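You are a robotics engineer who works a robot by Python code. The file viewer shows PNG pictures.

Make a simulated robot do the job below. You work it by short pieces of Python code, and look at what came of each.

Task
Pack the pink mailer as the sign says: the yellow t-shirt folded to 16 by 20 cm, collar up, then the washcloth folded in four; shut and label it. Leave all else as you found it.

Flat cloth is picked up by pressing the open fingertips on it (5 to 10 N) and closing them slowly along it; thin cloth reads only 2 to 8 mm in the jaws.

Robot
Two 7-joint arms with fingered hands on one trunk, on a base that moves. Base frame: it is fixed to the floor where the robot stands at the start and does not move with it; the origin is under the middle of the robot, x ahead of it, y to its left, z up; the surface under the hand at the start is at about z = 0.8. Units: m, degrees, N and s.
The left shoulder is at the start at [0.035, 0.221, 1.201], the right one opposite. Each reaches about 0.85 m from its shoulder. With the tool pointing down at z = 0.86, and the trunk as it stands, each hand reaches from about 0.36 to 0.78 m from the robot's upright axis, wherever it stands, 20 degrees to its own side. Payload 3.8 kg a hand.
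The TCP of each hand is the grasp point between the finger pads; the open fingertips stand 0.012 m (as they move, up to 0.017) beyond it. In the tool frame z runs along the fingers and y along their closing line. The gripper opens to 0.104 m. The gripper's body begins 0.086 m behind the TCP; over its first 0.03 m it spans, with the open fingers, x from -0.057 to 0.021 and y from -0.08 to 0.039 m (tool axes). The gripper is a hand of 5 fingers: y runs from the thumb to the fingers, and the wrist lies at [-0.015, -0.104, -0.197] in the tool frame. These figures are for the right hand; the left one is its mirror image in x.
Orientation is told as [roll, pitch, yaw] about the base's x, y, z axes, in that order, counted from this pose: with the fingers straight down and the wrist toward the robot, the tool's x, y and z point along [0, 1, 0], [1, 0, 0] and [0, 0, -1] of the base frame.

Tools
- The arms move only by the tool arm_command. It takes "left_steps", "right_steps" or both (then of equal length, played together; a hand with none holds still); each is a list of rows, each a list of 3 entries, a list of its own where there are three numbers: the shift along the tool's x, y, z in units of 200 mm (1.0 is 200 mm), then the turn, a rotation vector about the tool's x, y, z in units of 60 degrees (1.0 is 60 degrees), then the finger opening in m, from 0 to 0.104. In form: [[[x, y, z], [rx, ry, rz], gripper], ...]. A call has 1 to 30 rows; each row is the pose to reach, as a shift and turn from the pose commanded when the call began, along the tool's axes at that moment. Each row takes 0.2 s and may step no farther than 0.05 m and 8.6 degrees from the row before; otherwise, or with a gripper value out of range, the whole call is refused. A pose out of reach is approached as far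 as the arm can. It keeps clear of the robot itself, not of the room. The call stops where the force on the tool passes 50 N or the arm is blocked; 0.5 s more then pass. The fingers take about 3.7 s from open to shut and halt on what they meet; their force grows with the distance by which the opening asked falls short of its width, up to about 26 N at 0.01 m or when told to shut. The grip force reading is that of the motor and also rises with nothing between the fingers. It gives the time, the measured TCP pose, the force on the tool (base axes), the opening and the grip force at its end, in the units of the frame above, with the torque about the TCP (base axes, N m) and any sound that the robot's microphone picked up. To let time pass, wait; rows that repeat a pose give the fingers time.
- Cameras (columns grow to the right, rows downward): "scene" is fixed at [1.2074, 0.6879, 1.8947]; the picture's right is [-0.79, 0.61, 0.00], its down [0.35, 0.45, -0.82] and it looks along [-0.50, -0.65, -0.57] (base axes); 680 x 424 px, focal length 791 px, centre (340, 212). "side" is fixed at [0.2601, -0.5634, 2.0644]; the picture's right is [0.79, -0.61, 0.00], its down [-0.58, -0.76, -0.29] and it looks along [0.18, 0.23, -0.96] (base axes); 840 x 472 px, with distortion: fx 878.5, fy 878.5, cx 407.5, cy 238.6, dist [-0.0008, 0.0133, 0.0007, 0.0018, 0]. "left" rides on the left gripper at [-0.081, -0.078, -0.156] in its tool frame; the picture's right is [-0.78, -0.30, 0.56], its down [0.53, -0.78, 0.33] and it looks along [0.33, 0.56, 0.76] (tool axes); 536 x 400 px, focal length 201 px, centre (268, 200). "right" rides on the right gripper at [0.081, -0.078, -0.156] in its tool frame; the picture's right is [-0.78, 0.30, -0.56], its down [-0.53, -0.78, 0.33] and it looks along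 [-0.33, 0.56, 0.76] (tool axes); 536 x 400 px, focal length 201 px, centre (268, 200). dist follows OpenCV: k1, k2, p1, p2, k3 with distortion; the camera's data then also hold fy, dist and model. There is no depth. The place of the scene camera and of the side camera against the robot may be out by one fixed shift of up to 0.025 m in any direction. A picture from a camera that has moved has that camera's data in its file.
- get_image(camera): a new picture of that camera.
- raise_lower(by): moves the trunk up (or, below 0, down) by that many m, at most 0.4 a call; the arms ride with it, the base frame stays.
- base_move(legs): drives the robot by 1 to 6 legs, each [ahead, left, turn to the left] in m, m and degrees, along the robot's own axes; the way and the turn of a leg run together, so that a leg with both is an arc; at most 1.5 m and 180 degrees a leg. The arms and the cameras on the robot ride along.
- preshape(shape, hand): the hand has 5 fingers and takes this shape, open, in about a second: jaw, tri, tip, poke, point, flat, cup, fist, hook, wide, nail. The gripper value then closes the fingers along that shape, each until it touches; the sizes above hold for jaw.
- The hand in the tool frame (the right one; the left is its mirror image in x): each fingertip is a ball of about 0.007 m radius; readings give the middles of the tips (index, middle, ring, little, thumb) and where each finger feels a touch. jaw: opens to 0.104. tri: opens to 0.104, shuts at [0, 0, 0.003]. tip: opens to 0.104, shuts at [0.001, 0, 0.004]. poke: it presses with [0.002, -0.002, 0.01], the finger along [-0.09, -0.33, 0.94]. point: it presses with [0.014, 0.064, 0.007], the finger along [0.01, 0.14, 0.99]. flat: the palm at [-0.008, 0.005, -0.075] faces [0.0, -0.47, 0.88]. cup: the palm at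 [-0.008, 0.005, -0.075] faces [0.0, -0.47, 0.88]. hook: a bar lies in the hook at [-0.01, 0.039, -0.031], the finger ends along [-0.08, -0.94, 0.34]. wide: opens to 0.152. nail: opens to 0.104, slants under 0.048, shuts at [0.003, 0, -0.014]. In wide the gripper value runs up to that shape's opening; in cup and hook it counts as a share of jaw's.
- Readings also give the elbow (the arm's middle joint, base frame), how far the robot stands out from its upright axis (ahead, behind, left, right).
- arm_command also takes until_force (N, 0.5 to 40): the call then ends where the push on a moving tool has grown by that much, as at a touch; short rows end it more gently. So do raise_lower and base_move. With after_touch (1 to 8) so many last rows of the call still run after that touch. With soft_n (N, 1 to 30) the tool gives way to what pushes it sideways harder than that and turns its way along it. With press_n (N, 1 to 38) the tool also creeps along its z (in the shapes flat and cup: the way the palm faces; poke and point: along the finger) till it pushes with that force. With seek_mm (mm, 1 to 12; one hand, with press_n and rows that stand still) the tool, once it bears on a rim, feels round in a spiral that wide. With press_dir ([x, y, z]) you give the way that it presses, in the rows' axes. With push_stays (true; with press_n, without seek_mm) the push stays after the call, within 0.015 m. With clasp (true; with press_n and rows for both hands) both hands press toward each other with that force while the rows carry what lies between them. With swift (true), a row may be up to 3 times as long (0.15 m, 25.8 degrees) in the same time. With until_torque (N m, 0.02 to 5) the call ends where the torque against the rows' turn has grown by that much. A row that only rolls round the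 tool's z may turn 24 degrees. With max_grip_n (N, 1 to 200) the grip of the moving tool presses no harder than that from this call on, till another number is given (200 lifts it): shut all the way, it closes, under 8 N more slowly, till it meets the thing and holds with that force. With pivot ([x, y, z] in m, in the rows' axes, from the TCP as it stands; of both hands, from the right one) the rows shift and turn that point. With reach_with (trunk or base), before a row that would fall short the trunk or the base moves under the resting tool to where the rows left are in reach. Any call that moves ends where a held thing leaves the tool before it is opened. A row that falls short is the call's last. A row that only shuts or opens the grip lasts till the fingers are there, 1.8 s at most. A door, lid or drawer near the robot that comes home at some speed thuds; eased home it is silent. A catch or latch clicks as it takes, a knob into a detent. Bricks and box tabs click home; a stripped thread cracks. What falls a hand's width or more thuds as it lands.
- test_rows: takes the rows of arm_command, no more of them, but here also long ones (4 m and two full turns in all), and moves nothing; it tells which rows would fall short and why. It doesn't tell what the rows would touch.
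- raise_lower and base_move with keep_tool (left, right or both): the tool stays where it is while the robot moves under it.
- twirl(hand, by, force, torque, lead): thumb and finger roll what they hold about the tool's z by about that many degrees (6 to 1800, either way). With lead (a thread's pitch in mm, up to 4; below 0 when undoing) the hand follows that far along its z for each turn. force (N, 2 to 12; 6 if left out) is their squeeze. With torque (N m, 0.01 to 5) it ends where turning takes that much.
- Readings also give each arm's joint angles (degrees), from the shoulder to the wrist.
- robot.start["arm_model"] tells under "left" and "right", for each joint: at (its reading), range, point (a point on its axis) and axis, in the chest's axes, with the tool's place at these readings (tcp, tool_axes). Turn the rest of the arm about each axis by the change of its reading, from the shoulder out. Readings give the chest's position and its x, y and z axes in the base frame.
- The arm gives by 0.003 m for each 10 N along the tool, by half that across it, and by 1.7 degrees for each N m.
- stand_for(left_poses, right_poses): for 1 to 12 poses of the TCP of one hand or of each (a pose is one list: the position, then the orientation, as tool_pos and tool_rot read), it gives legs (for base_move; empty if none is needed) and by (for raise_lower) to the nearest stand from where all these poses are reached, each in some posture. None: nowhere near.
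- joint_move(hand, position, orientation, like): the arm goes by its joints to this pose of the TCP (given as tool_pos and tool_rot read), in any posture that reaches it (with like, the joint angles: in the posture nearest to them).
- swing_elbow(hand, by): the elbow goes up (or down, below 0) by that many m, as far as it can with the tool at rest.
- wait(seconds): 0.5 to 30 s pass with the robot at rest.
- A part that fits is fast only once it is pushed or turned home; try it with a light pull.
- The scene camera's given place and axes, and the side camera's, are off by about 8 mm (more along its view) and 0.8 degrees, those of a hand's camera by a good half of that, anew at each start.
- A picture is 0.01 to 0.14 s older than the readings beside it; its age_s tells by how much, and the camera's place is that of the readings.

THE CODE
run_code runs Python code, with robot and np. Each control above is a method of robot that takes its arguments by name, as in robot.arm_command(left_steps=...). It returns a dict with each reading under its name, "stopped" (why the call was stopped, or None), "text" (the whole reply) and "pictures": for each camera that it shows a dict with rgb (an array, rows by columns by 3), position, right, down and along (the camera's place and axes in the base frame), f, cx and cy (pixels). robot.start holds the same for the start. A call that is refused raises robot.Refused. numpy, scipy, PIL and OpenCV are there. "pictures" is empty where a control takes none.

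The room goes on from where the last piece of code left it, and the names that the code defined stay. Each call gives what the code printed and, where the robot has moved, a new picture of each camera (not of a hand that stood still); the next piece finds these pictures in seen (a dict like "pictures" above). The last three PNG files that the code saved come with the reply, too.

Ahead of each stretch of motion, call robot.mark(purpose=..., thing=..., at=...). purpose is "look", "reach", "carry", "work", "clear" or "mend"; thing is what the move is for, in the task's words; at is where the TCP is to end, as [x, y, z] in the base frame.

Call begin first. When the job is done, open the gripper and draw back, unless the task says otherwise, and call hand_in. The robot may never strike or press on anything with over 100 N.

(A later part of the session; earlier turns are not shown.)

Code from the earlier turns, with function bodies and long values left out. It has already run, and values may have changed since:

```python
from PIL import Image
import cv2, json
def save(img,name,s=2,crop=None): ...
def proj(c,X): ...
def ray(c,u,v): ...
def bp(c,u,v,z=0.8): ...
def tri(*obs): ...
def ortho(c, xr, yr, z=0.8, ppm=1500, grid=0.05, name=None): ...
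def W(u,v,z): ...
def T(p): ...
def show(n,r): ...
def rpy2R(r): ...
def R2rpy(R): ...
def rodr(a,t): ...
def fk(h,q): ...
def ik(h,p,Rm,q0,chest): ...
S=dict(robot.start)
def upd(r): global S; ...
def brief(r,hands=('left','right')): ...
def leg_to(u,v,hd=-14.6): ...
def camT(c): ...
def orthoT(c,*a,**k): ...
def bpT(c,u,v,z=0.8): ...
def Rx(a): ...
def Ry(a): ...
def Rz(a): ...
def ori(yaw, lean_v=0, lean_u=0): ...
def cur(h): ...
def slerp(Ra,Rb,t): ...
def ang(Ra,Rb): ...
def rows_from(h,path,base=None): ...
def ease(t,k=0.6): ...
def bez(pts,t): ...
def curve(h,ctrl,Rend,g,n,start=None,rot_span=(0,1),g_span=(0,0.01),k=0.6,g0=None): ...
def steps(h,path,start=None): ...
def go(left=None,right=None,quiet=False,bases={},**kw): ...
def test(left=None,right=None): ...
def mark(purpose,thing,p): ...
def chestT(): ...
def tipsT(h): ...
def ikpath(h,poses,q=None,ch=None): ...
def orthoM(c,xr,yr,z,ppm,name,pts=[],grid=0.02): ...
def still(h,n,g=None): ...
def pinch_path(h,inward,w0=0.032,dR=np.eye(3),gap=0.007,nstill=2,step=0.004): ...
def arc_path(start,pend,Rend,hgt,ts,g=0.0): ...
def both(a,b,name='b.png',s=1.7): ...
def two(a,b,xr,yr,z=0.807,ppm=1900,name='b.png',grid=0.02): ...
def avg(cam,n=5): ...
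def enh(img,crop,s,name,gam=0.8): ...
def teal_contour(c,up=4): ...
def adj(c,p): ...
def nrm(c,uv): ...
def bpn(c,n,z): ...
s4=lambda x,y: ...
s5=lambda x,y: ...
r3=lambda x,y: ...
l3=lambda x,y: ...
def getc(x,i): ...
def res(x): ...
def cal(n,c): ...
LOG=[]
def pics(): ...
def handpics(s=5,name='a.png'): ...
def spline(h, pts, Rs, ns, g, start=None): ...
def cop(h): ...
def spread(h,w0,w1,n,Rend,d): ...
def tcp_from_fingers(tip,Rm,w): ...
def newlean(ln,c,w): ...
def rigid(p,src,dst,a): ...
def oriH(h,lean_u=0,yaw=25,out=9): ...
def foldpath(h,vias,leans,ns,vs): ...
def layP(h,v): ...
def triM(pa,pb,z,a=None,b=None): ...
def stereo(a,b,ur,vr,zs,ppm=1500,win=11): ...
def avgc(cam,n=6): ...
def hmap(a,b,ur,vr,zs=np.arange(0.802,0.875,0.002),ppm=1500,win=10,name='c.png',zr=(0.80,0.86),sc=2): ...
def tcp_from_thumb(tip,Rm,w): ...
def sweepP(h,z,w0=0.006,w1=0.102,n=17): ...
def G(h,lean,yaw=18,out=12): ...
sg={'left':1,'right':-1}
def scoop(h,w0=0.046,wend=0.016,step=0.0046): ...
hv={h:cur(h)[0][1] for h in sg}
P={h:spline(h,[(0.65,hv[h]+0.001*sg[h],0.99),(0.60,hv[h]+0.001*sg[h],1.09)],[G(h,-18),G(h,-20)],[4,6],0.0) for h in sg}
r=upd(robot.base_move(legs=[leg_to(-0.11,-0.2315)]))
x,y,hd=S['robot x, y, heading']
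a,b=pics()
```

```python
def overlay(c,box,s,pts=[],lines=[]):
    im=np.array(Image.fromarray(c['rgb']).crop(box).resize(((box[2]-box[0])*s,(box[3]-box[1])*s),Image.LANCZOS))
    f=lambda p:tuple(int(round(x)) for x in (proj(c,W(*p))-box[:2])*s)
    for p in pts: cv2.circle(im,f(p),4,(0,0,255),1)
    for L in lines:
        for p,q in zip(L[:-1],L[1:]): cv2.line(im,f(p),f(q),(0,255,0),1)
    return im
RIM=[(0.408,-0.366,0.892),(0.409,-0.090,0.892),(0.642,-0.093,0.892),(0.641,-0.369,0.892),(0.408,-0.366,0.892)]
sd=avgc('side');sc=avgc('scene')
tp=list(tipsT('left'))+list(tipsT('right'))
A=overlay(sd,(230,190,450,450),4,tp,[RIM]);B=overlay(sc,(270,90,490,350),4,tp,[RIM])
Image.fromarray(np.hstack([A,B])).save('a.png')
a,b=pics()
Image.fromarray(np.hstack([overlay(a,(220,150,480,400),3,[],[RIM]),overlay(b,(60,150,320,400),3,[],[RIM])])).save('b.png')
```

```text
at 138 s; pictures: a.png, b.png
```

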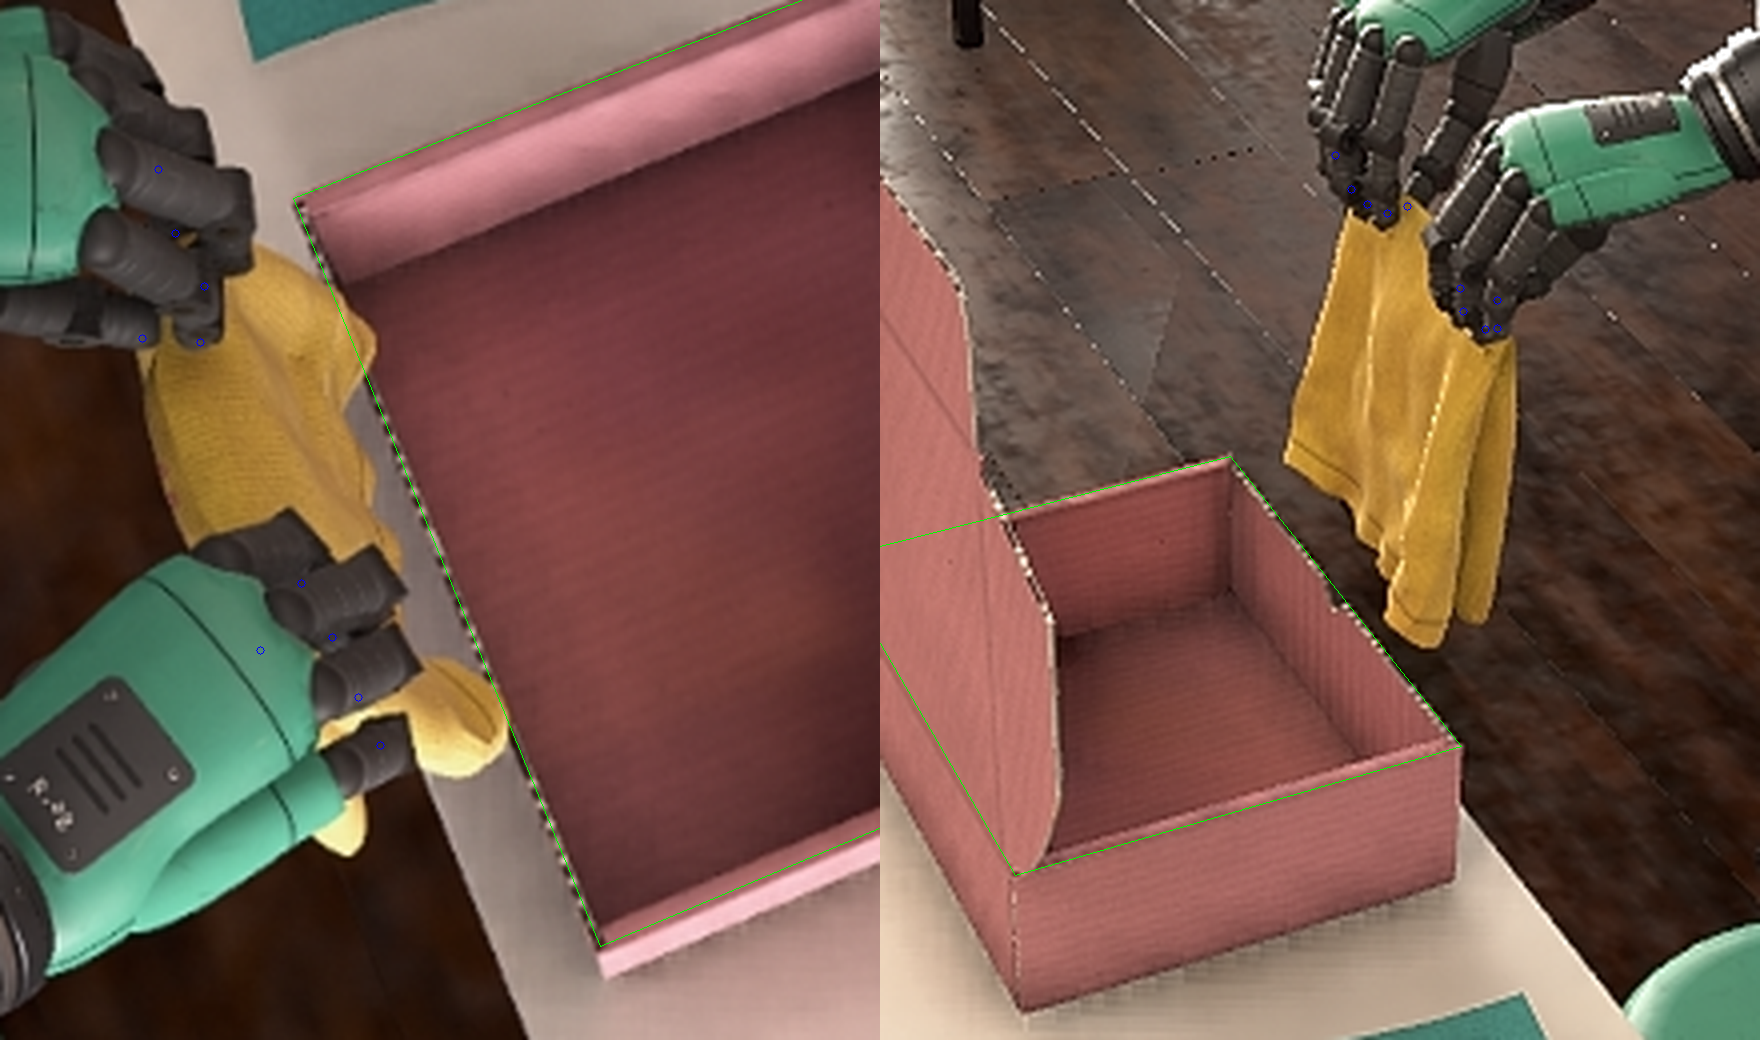

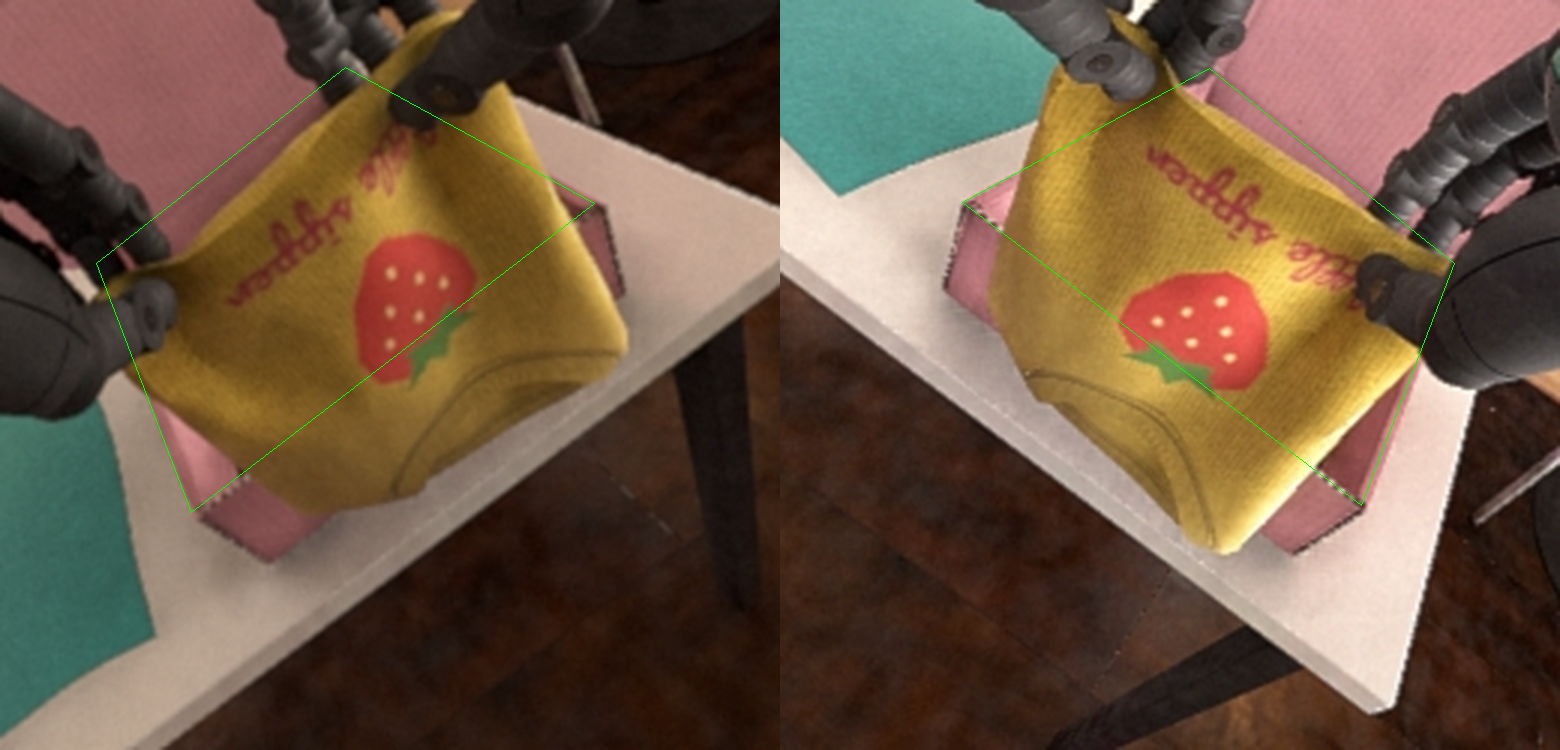

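```python
vb=-0.2285;hf=0.047
def viaP(h,vias,leans,ns,g=0.0,v0=None):
    return spline(h,[(u,vb+sg[h]*hf,z) for u,z in vias],[G(h,l) for l in leans],ns,g)
vias=[(0.340,1.055),(0.348,1.015),(0.405,0.975),(0.47,0.94),(0.52,0.905)]
P={h:viaP(h,vias,[-17,-14,-10,-8,-8],[2,2,3,3,3]) for h in sg}
print(steps('left',P['left']));test(P['left'],P['right'])
mark('carry','yellow t-shirt into the pink mailer',(0.58,vb+hf,0.85))
r=go(P['left'],P['right'])
for h in sg:
    t=tipsT(h);print(np.linalg.norm(t[0]-t[4]),np.linalg.norm(t[1]-t[4]))
def fixed(name='a.png',pts=None,lines=None,bs=(270,170,570,450),bc=(230,90,490,370)):
    sd=avgc('side');sc=avgc('scene');pts=pts or [];lines=[RIM] if lines is None else lines
    A=overlay(sd,bs,3,pts,lines);B=overlay(sc,bc,3,pts,lines)
    H=max(A.shape[0],B.shape[0]);pad=lambda x:np.pad(x,((0,H-x.shape[0]),(0,0),(0,0)))
    Image.fromarray(np.hstack([pad(A),pad(B)])).save(name);return sd,sc
sd,sc=fixed()
a,b=pics();both(a,b)
```

```text
(np.float64(0.0255), np.float64(1.5))
every row is in reach
left fingertips at the last pose, as now bent (base frame): [[0.463, -0.318, 0.904], [0.473, -0.304, 0.902], [0.477, -0.286, 0.902], [0.486, -0.272, 0.912], [0.45, -0.304, 0.902]]
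right fingertips at the last pose, as now bent (base frame): [[0.446, -0.39, 0.904], [0.445, -0.407, 0.901], [0.442, -0.424, 0.9], [0.441, -0.441, 0.911], [0.425, -0.396, 0.902]]
t 141.3 stopped: None
  left uvz [ 0.5195 -0.1813  0.9051] rpyT [ -9.3 -11.3 -16. ] F [-0.  -0.3  0.4] w 0.0042 gf 5.0 q [49.7, 23.5, -45.7, 84.3, 34.2, -55.1, 27.6]
  right uvz [ 0.5201 -0.275   0.9048] rpyT [  9.2 -11.2  16.3] F [-0.7  0.4  0.2] w 0.0084 gf 11.9 q [49.7, 23.4, -45.8, 84.3, 33.8, -55.3, 27.8]
  | left joints allow a turn about the tool's z of: [80.0, -110.0]
  | right joints allow a turn about the tool's z of: [110.0, -80.0]
0.01889603132935588 0.021108765951613477
0.022595132219130742 0.021963150957911255
at 143 s; pictures: scene, right, left, side, a.png, b.png
```

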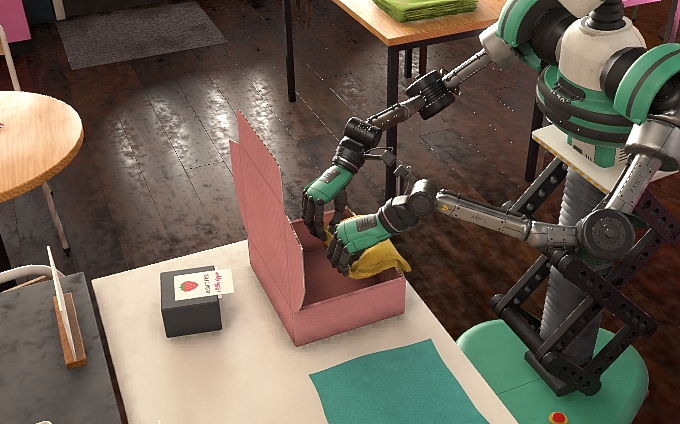

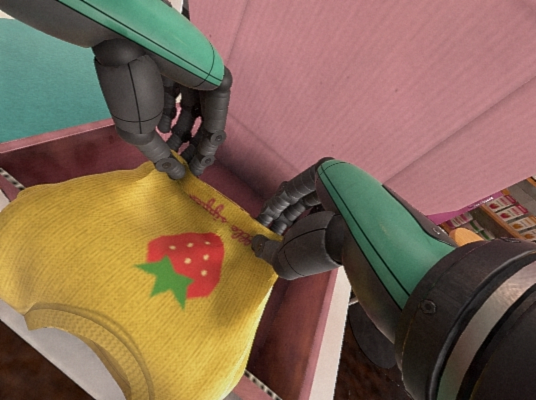

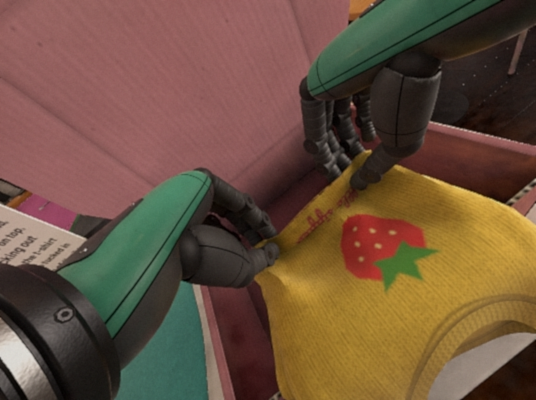

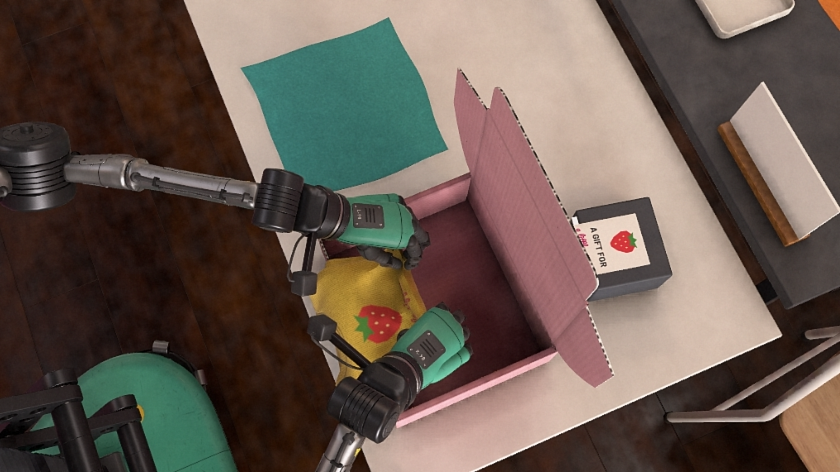

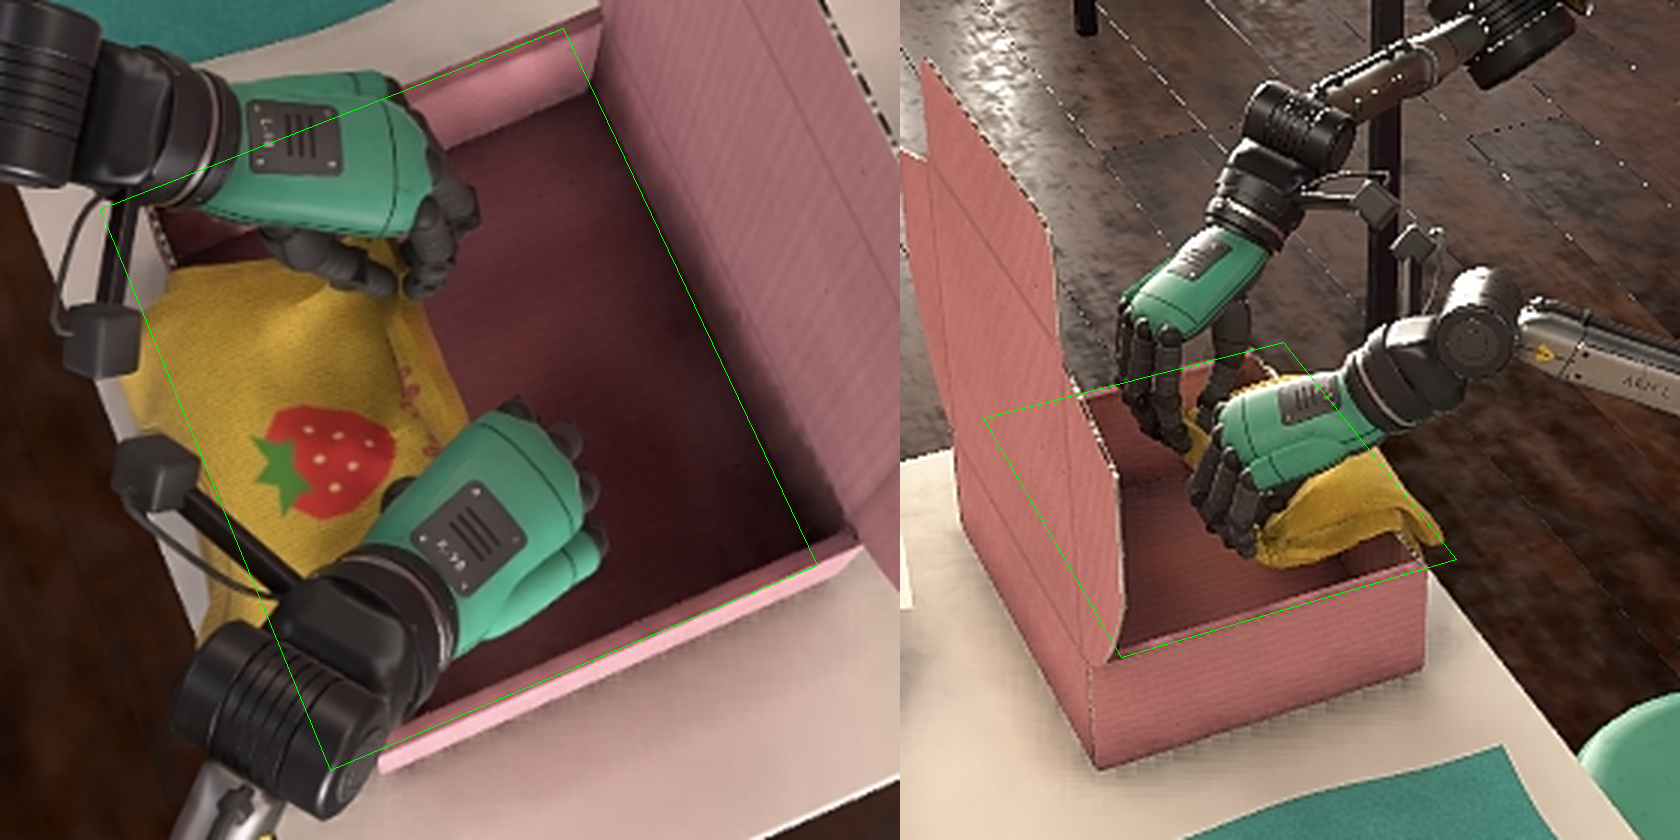

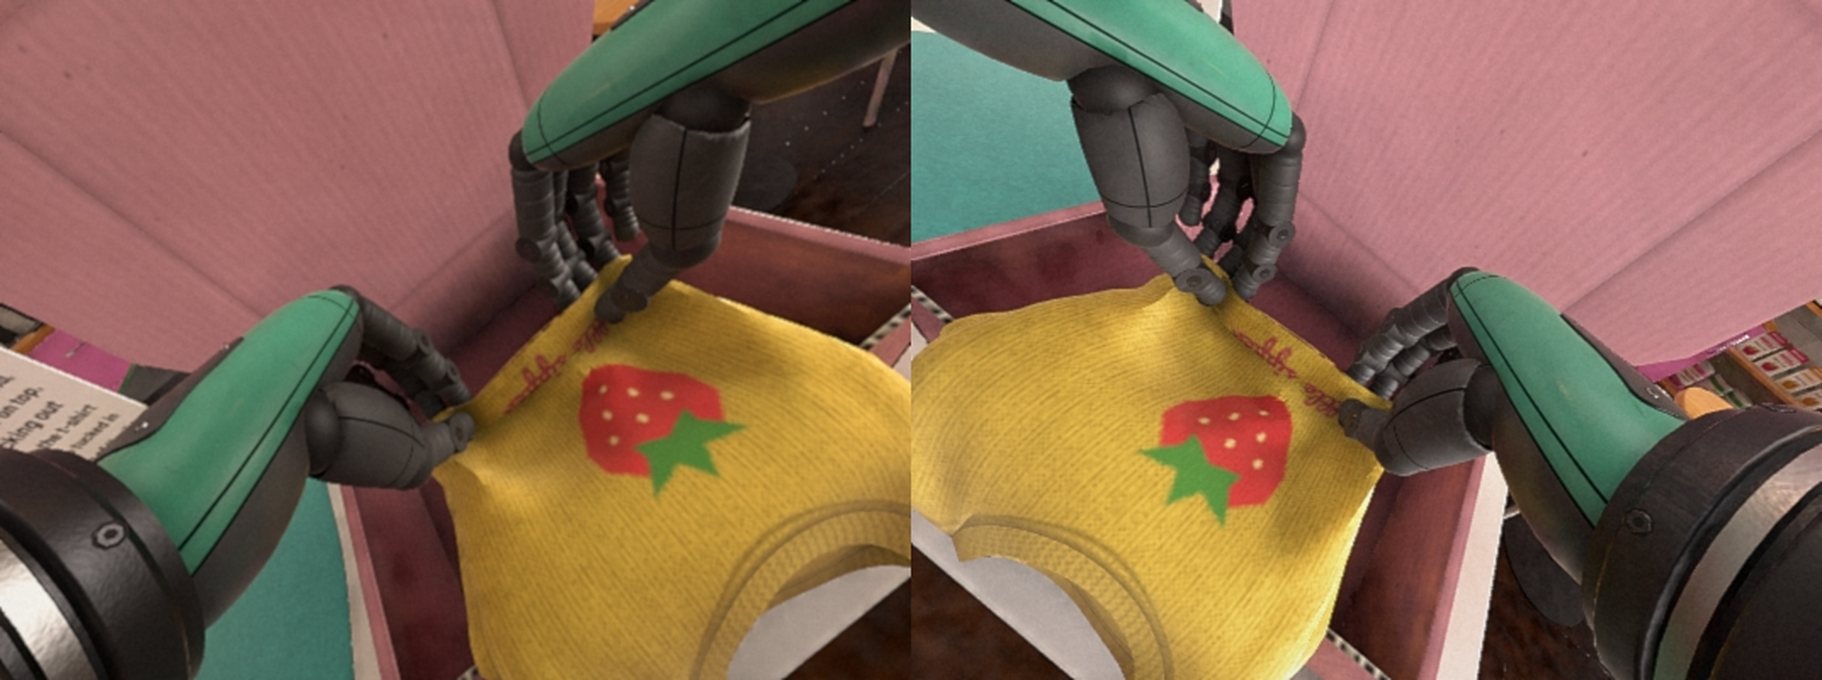

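```python
def rimpts(du,dv,a):
    c0=np.array([0.525,-0.2295]);return [tuple(rigid(np.array(p),c0,c0+[du,dv],a)) for p in RIM]
for nm,pa,pb in[('BL',(270+601/3,170+12/3),(230+(1093-900)/3,90+663/3))]:
    X,e=tri((sd,*pa),(sc,*pb));print(nm,T(X).round(4),e)
print(bpT(sd,270+378/3,170+762/3,0.892),bpT(sd,270+858/3,170+541/3,0.892),bpT(sc,230+(1425-900)/3,90+567/3,0.892),bpT(sc,230+(1250-900)/3,90+350/3,0.892))
sd,sc=fixed(lines=[rimpts(0.023,0,0)])
```

```text
BL [ 0.661  -0.0933  0.8936] [0.0003, 0.0003]
[ 0.4285 -0.3712  0.892 ] [ 0.6621 -0.3666  0.892 ] [ 0.4308 -0.0914  0.892 ] [ 0.4341 -0.3669  0.892 ]
at 143 s; pictures: a.png
```

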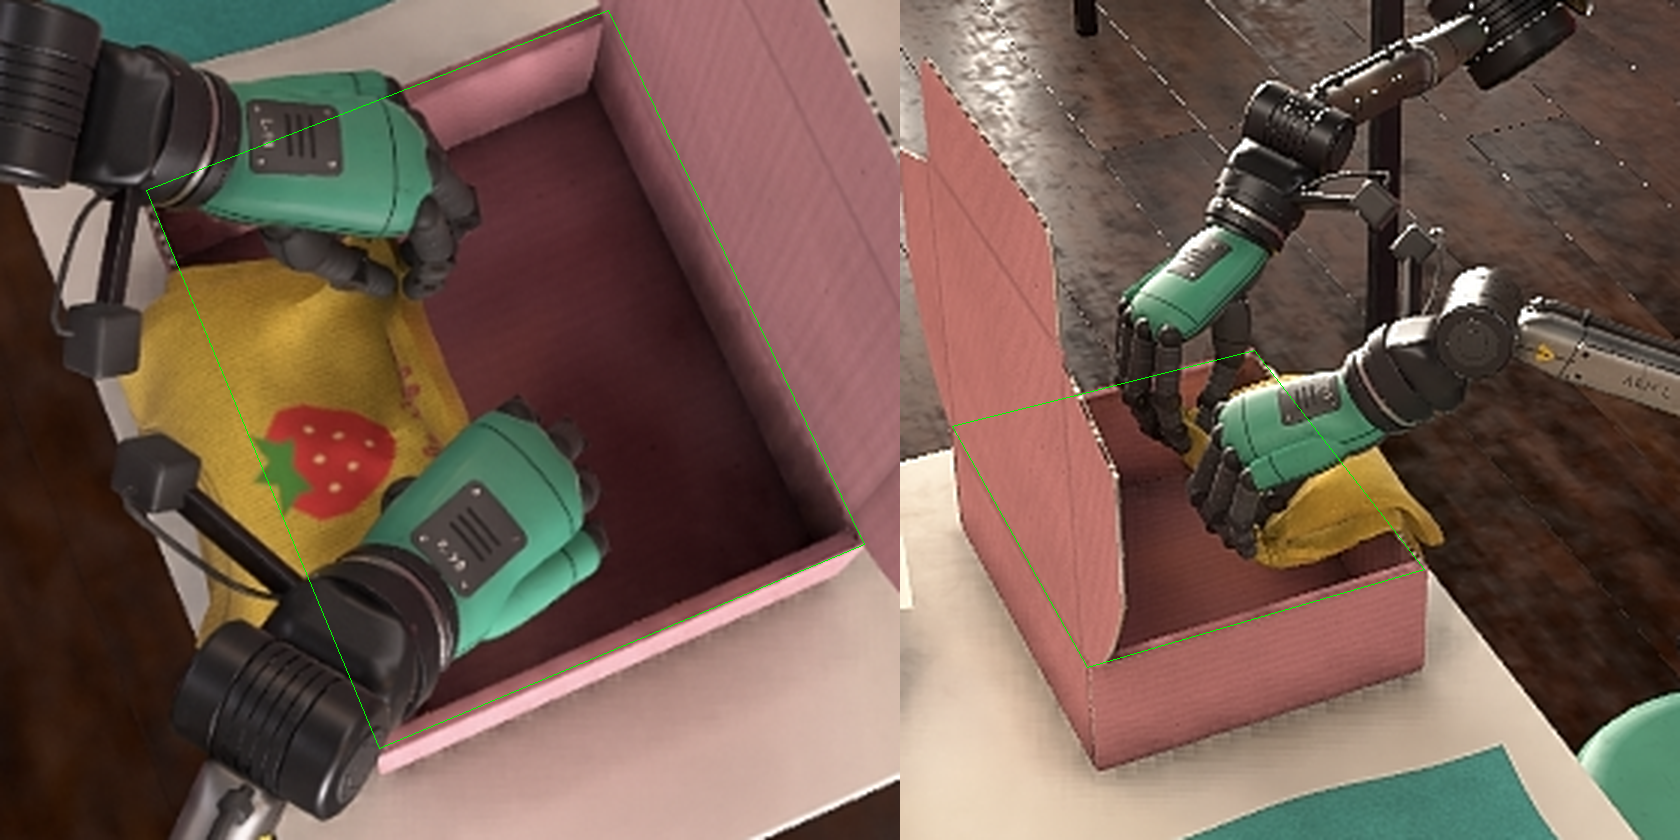

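```python
P={h:viaP(h,[(0.54,0.917),(0.565,0.915)],[-6,-5],[2,2]) for h in sg}
r=go(P['left'],P['right'])
for h in sg:
    t=tipsT(h);print(np.linalg.norm(t[0]-t[4]),np.linalg.norm(t[1]-t[4]))
sd,sc=fixed(lines=[rimpts(0.021,0,0)])
a,b=pics();both(a,b)
```

```text
t 144.0 stopped: None
  left uvz [ 0.5655 -0.1816  0.9156] rpyT [-10.   -8.2 -17. ] F [-0.3 -0.5  0.1] w 0.0046 gf 5.2 q [58.7, 16.6, -45.3, 66.8, 41.9, -54.8, 17.7]
  right uvz [ 0.5651 -0.2755  0.9147] rpyT [10.1 -8.4 16.7] F [-0.1  0.5  0. ] w 0.0084 gf 11.5 q [58.2, 16.9, -45.2, 67.6, 41.1, -54.7, 18.7]
  | left joints allow a turn about the tool's z of: [50.0, -80.0]
  | right joints allow a turn about the tool's z of: [80.0, -50.0]
0.018896031329355908 0.02110876595161354
0.022595132219130766 0.021963150957911244
at 144 s; pictures: scene, right, left, side, a.png, b.png
```

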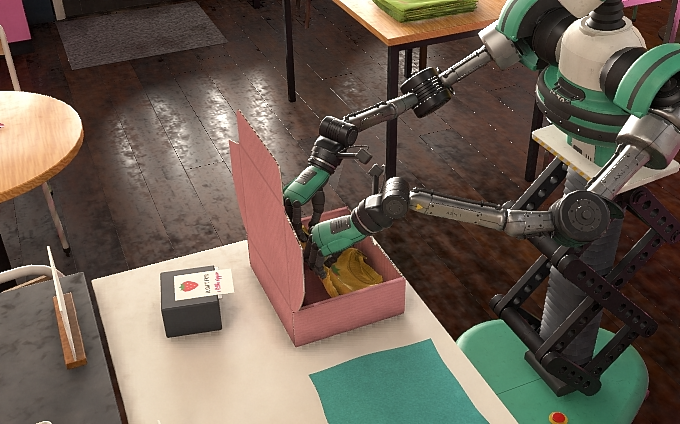

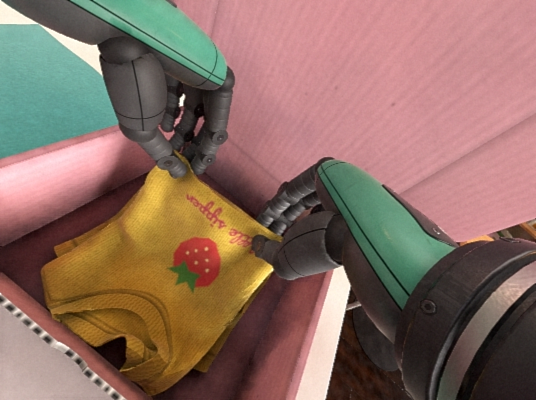

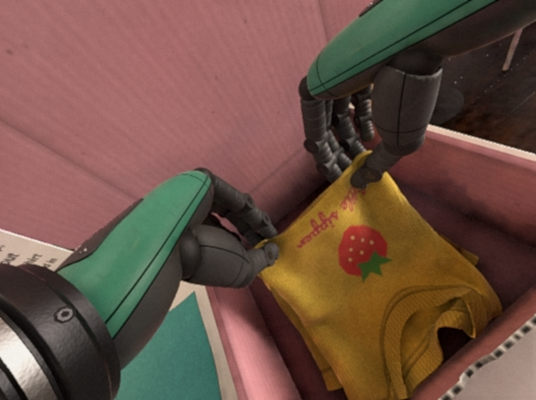

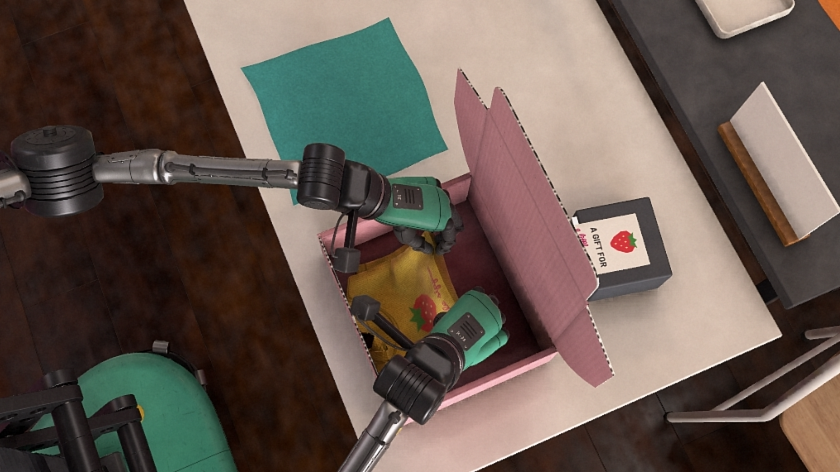

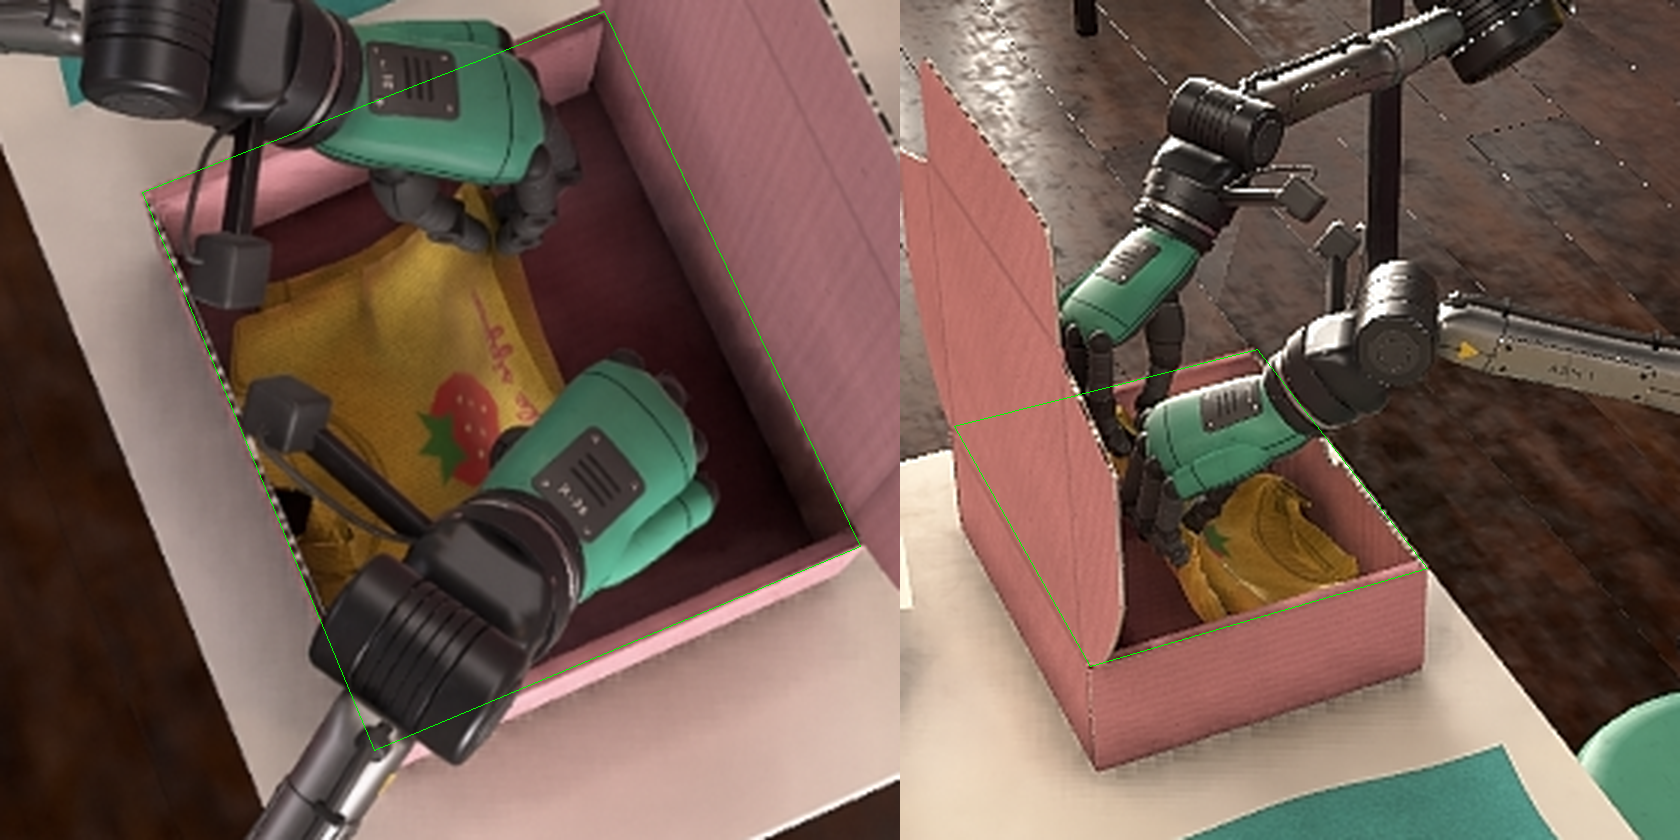

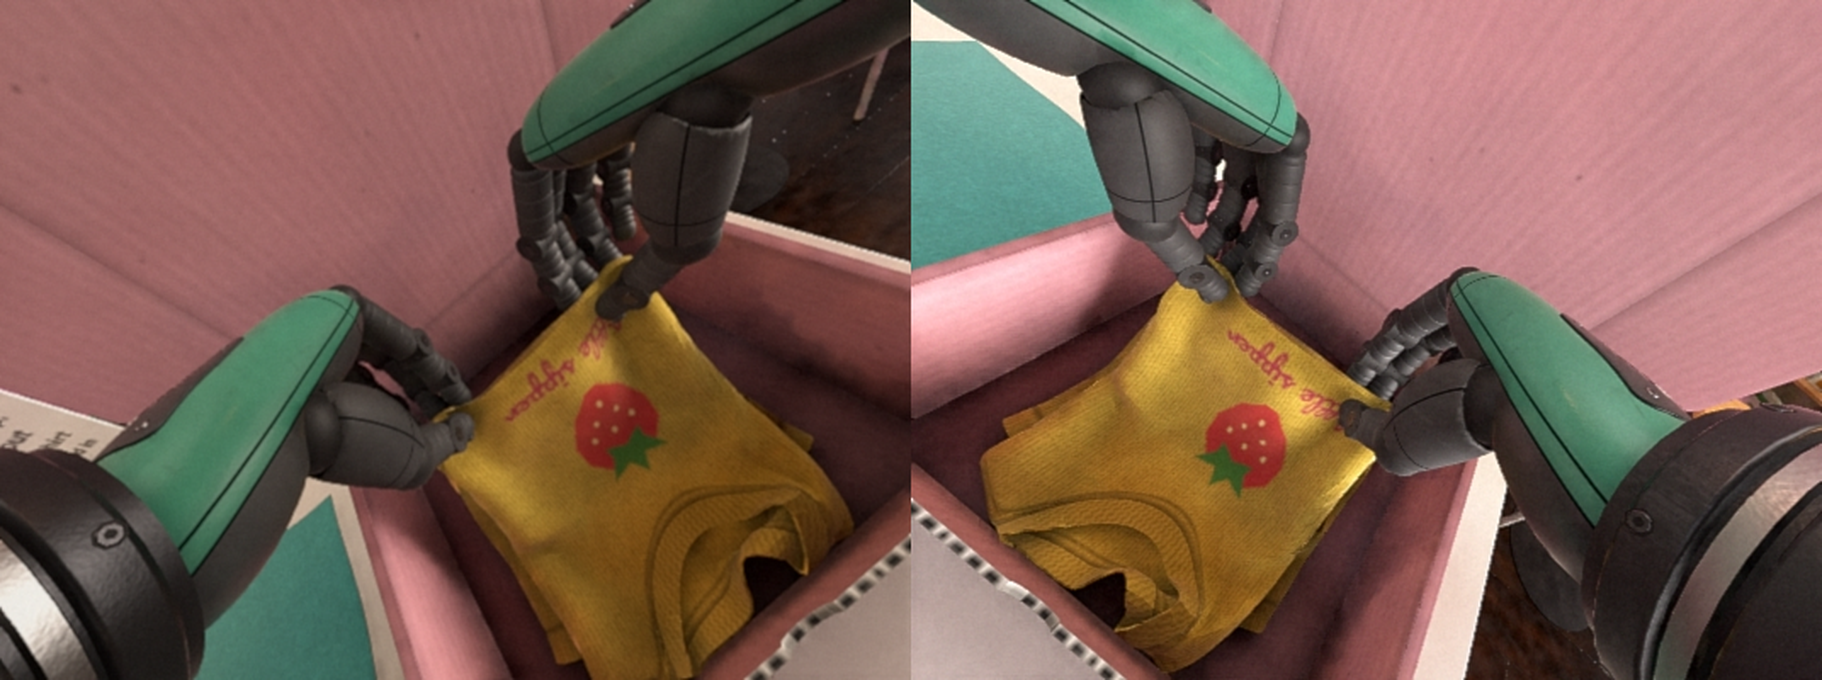

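```python
a=avgc('left');b=avgc('right');LOG.append((S['time'],a,b))
def gam(c,g=0.65):
    d=dict(c);d['rgb']=(255*(c['rgb']/255.)**g).astype(np.uint8);return d
two(gam(a),gam(b),(0.40,0.68),(-0.37,-0.09),z=0.812,ppm=3200)
for nm,pa,pb in[('hem R',(812/1.7,440/1.7),((1258-911)/1.7,630/1.7)),('hem L',(562/1.7,662/1.7),((1003-911)/1.7,418/1.7)),('leaf',(659/1.7,471/1.7),((1241-911)/1.7,497/1.7))]:
    X,e=tri((a,*pa),(b,*pb));print(nm,T(X).round(4),e)
```

```text
hem R [ 0.4666 -0.3123  0.8331] [0.0011, 0.0011]
hem L [ 0.4643 -0.1466  0.8511] [0.0011, 0.0011]
leaf [ 0.5139 -0.2584  0.7876] [0.008, 0.008]
at 144 s; pictures: b.png
```

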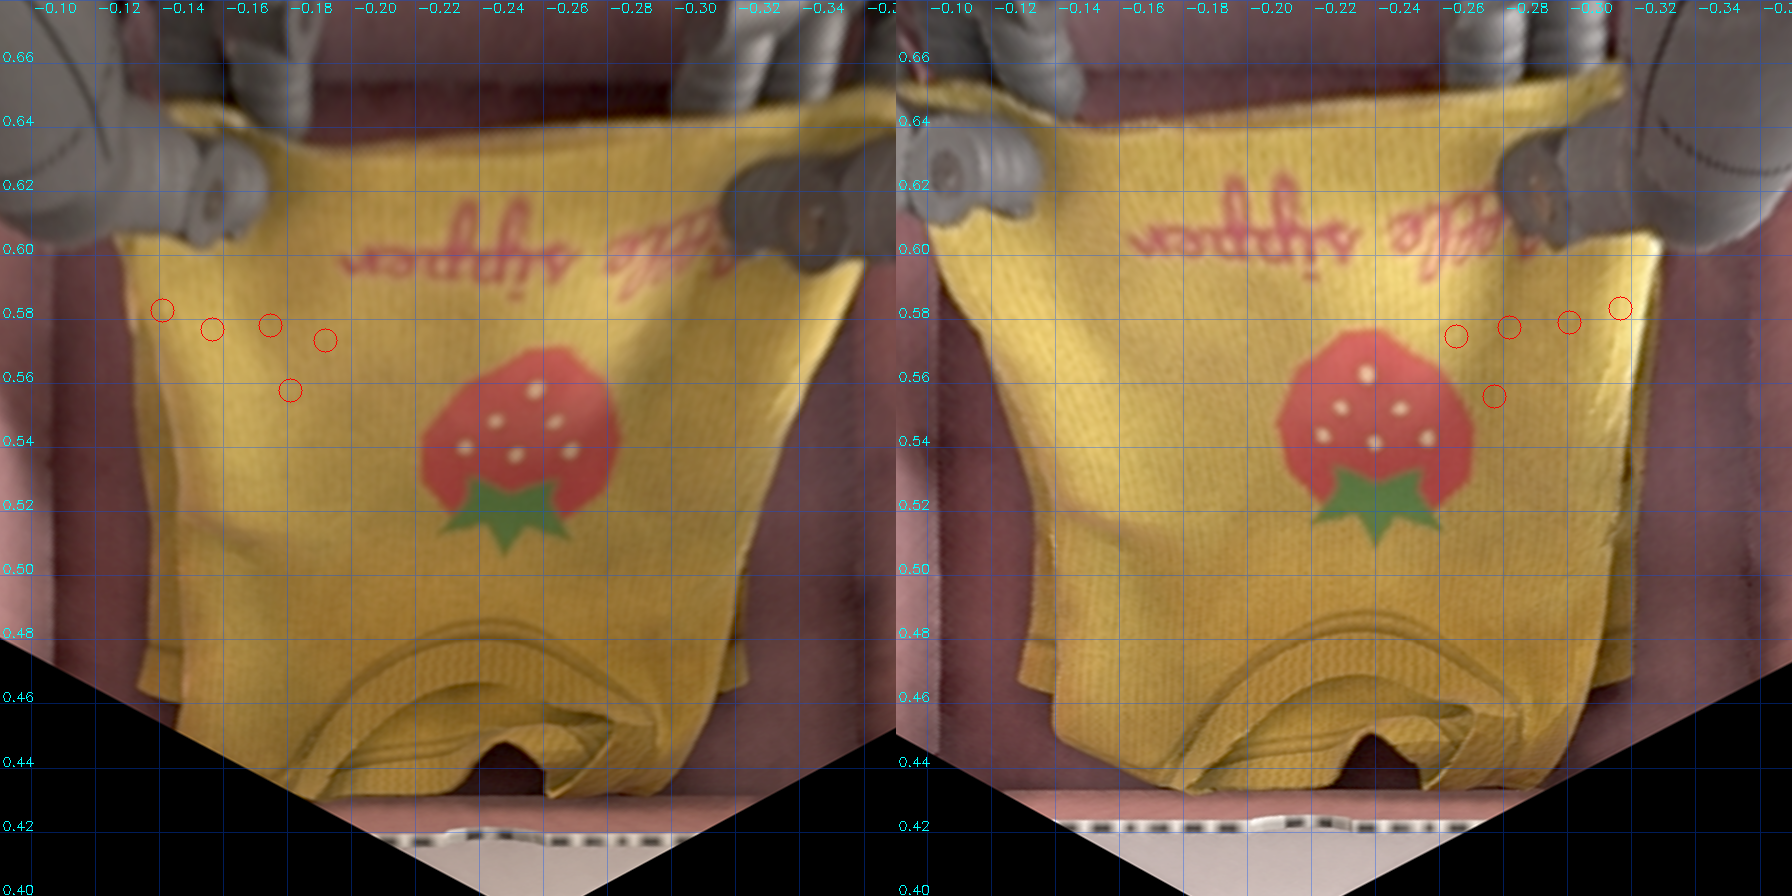

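```python
P={h:viaP(h,[(0.592,0.900),(0.604,0.872),(0.603,0.848)],[-9,-13,-15],[2,2,2]) for h in sg}
test(P['left'],P['right'])
mark('carry','yellow t-shirt into the pink mailer',(0.603,vb+hf,0.848))
r=go(P['left'],P['right'])
sd,sc=fixed(lines=[rimpts(0.021,0,0)])
a=avgc('left');b=avgc('right');LOG.append((S['time'],a,b))
two(gam(a),gam(b),(0.40,0.68),(-0.37,-0.09),z=0.815,ppm=3200)
```

```text
every row is in reach
left fingertips at the last pose, as now bent (base frame): [[0.543, -0.338, 0.847], [0.553, -0.324, 0.846], [0.555, -0.306, 0.845], [0.563, -0.291, 0.856], [0.532, -0.326, 0.844]]
right fingertips at the last pose, as now bent (base frame): [[0.526, -0.413, 0.848], [0.525, -0.429, 0.846], [0.52, -0.447, 0.846], [0.519, -0.463, 0.856], [0.506, -0.418, 0.843]]
t 146.2 stopped: None
  left uvz [ 0.6031 -0.1819  0.8477] rpyT [ -7.2 -17.7 -15.4] F [ 0.3 -0.3  0.5] w 0.0034 gf 5.7 q [55.1, 11.2, -46.2, 53.1, 33.7, -33.7, 15.9]
  right uvz [ 0.6032 -0.2757  0.8477] rpyT [  7.  -17.8  15.5] F [-0.2  0.6  0.3] w 0.0072 gf 11.7 q [54.9, 11.4, -46.2, 53.6, 32.8, -33.9, 16.7]
  | left joints allow a turn about the tool's z of: [10.0, -70.0]
  | right joints allow a turn about the tool's z of: [70.0, -10.0]
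at 146 s; pictures: scene, right, left, side, a.png, b.png
```

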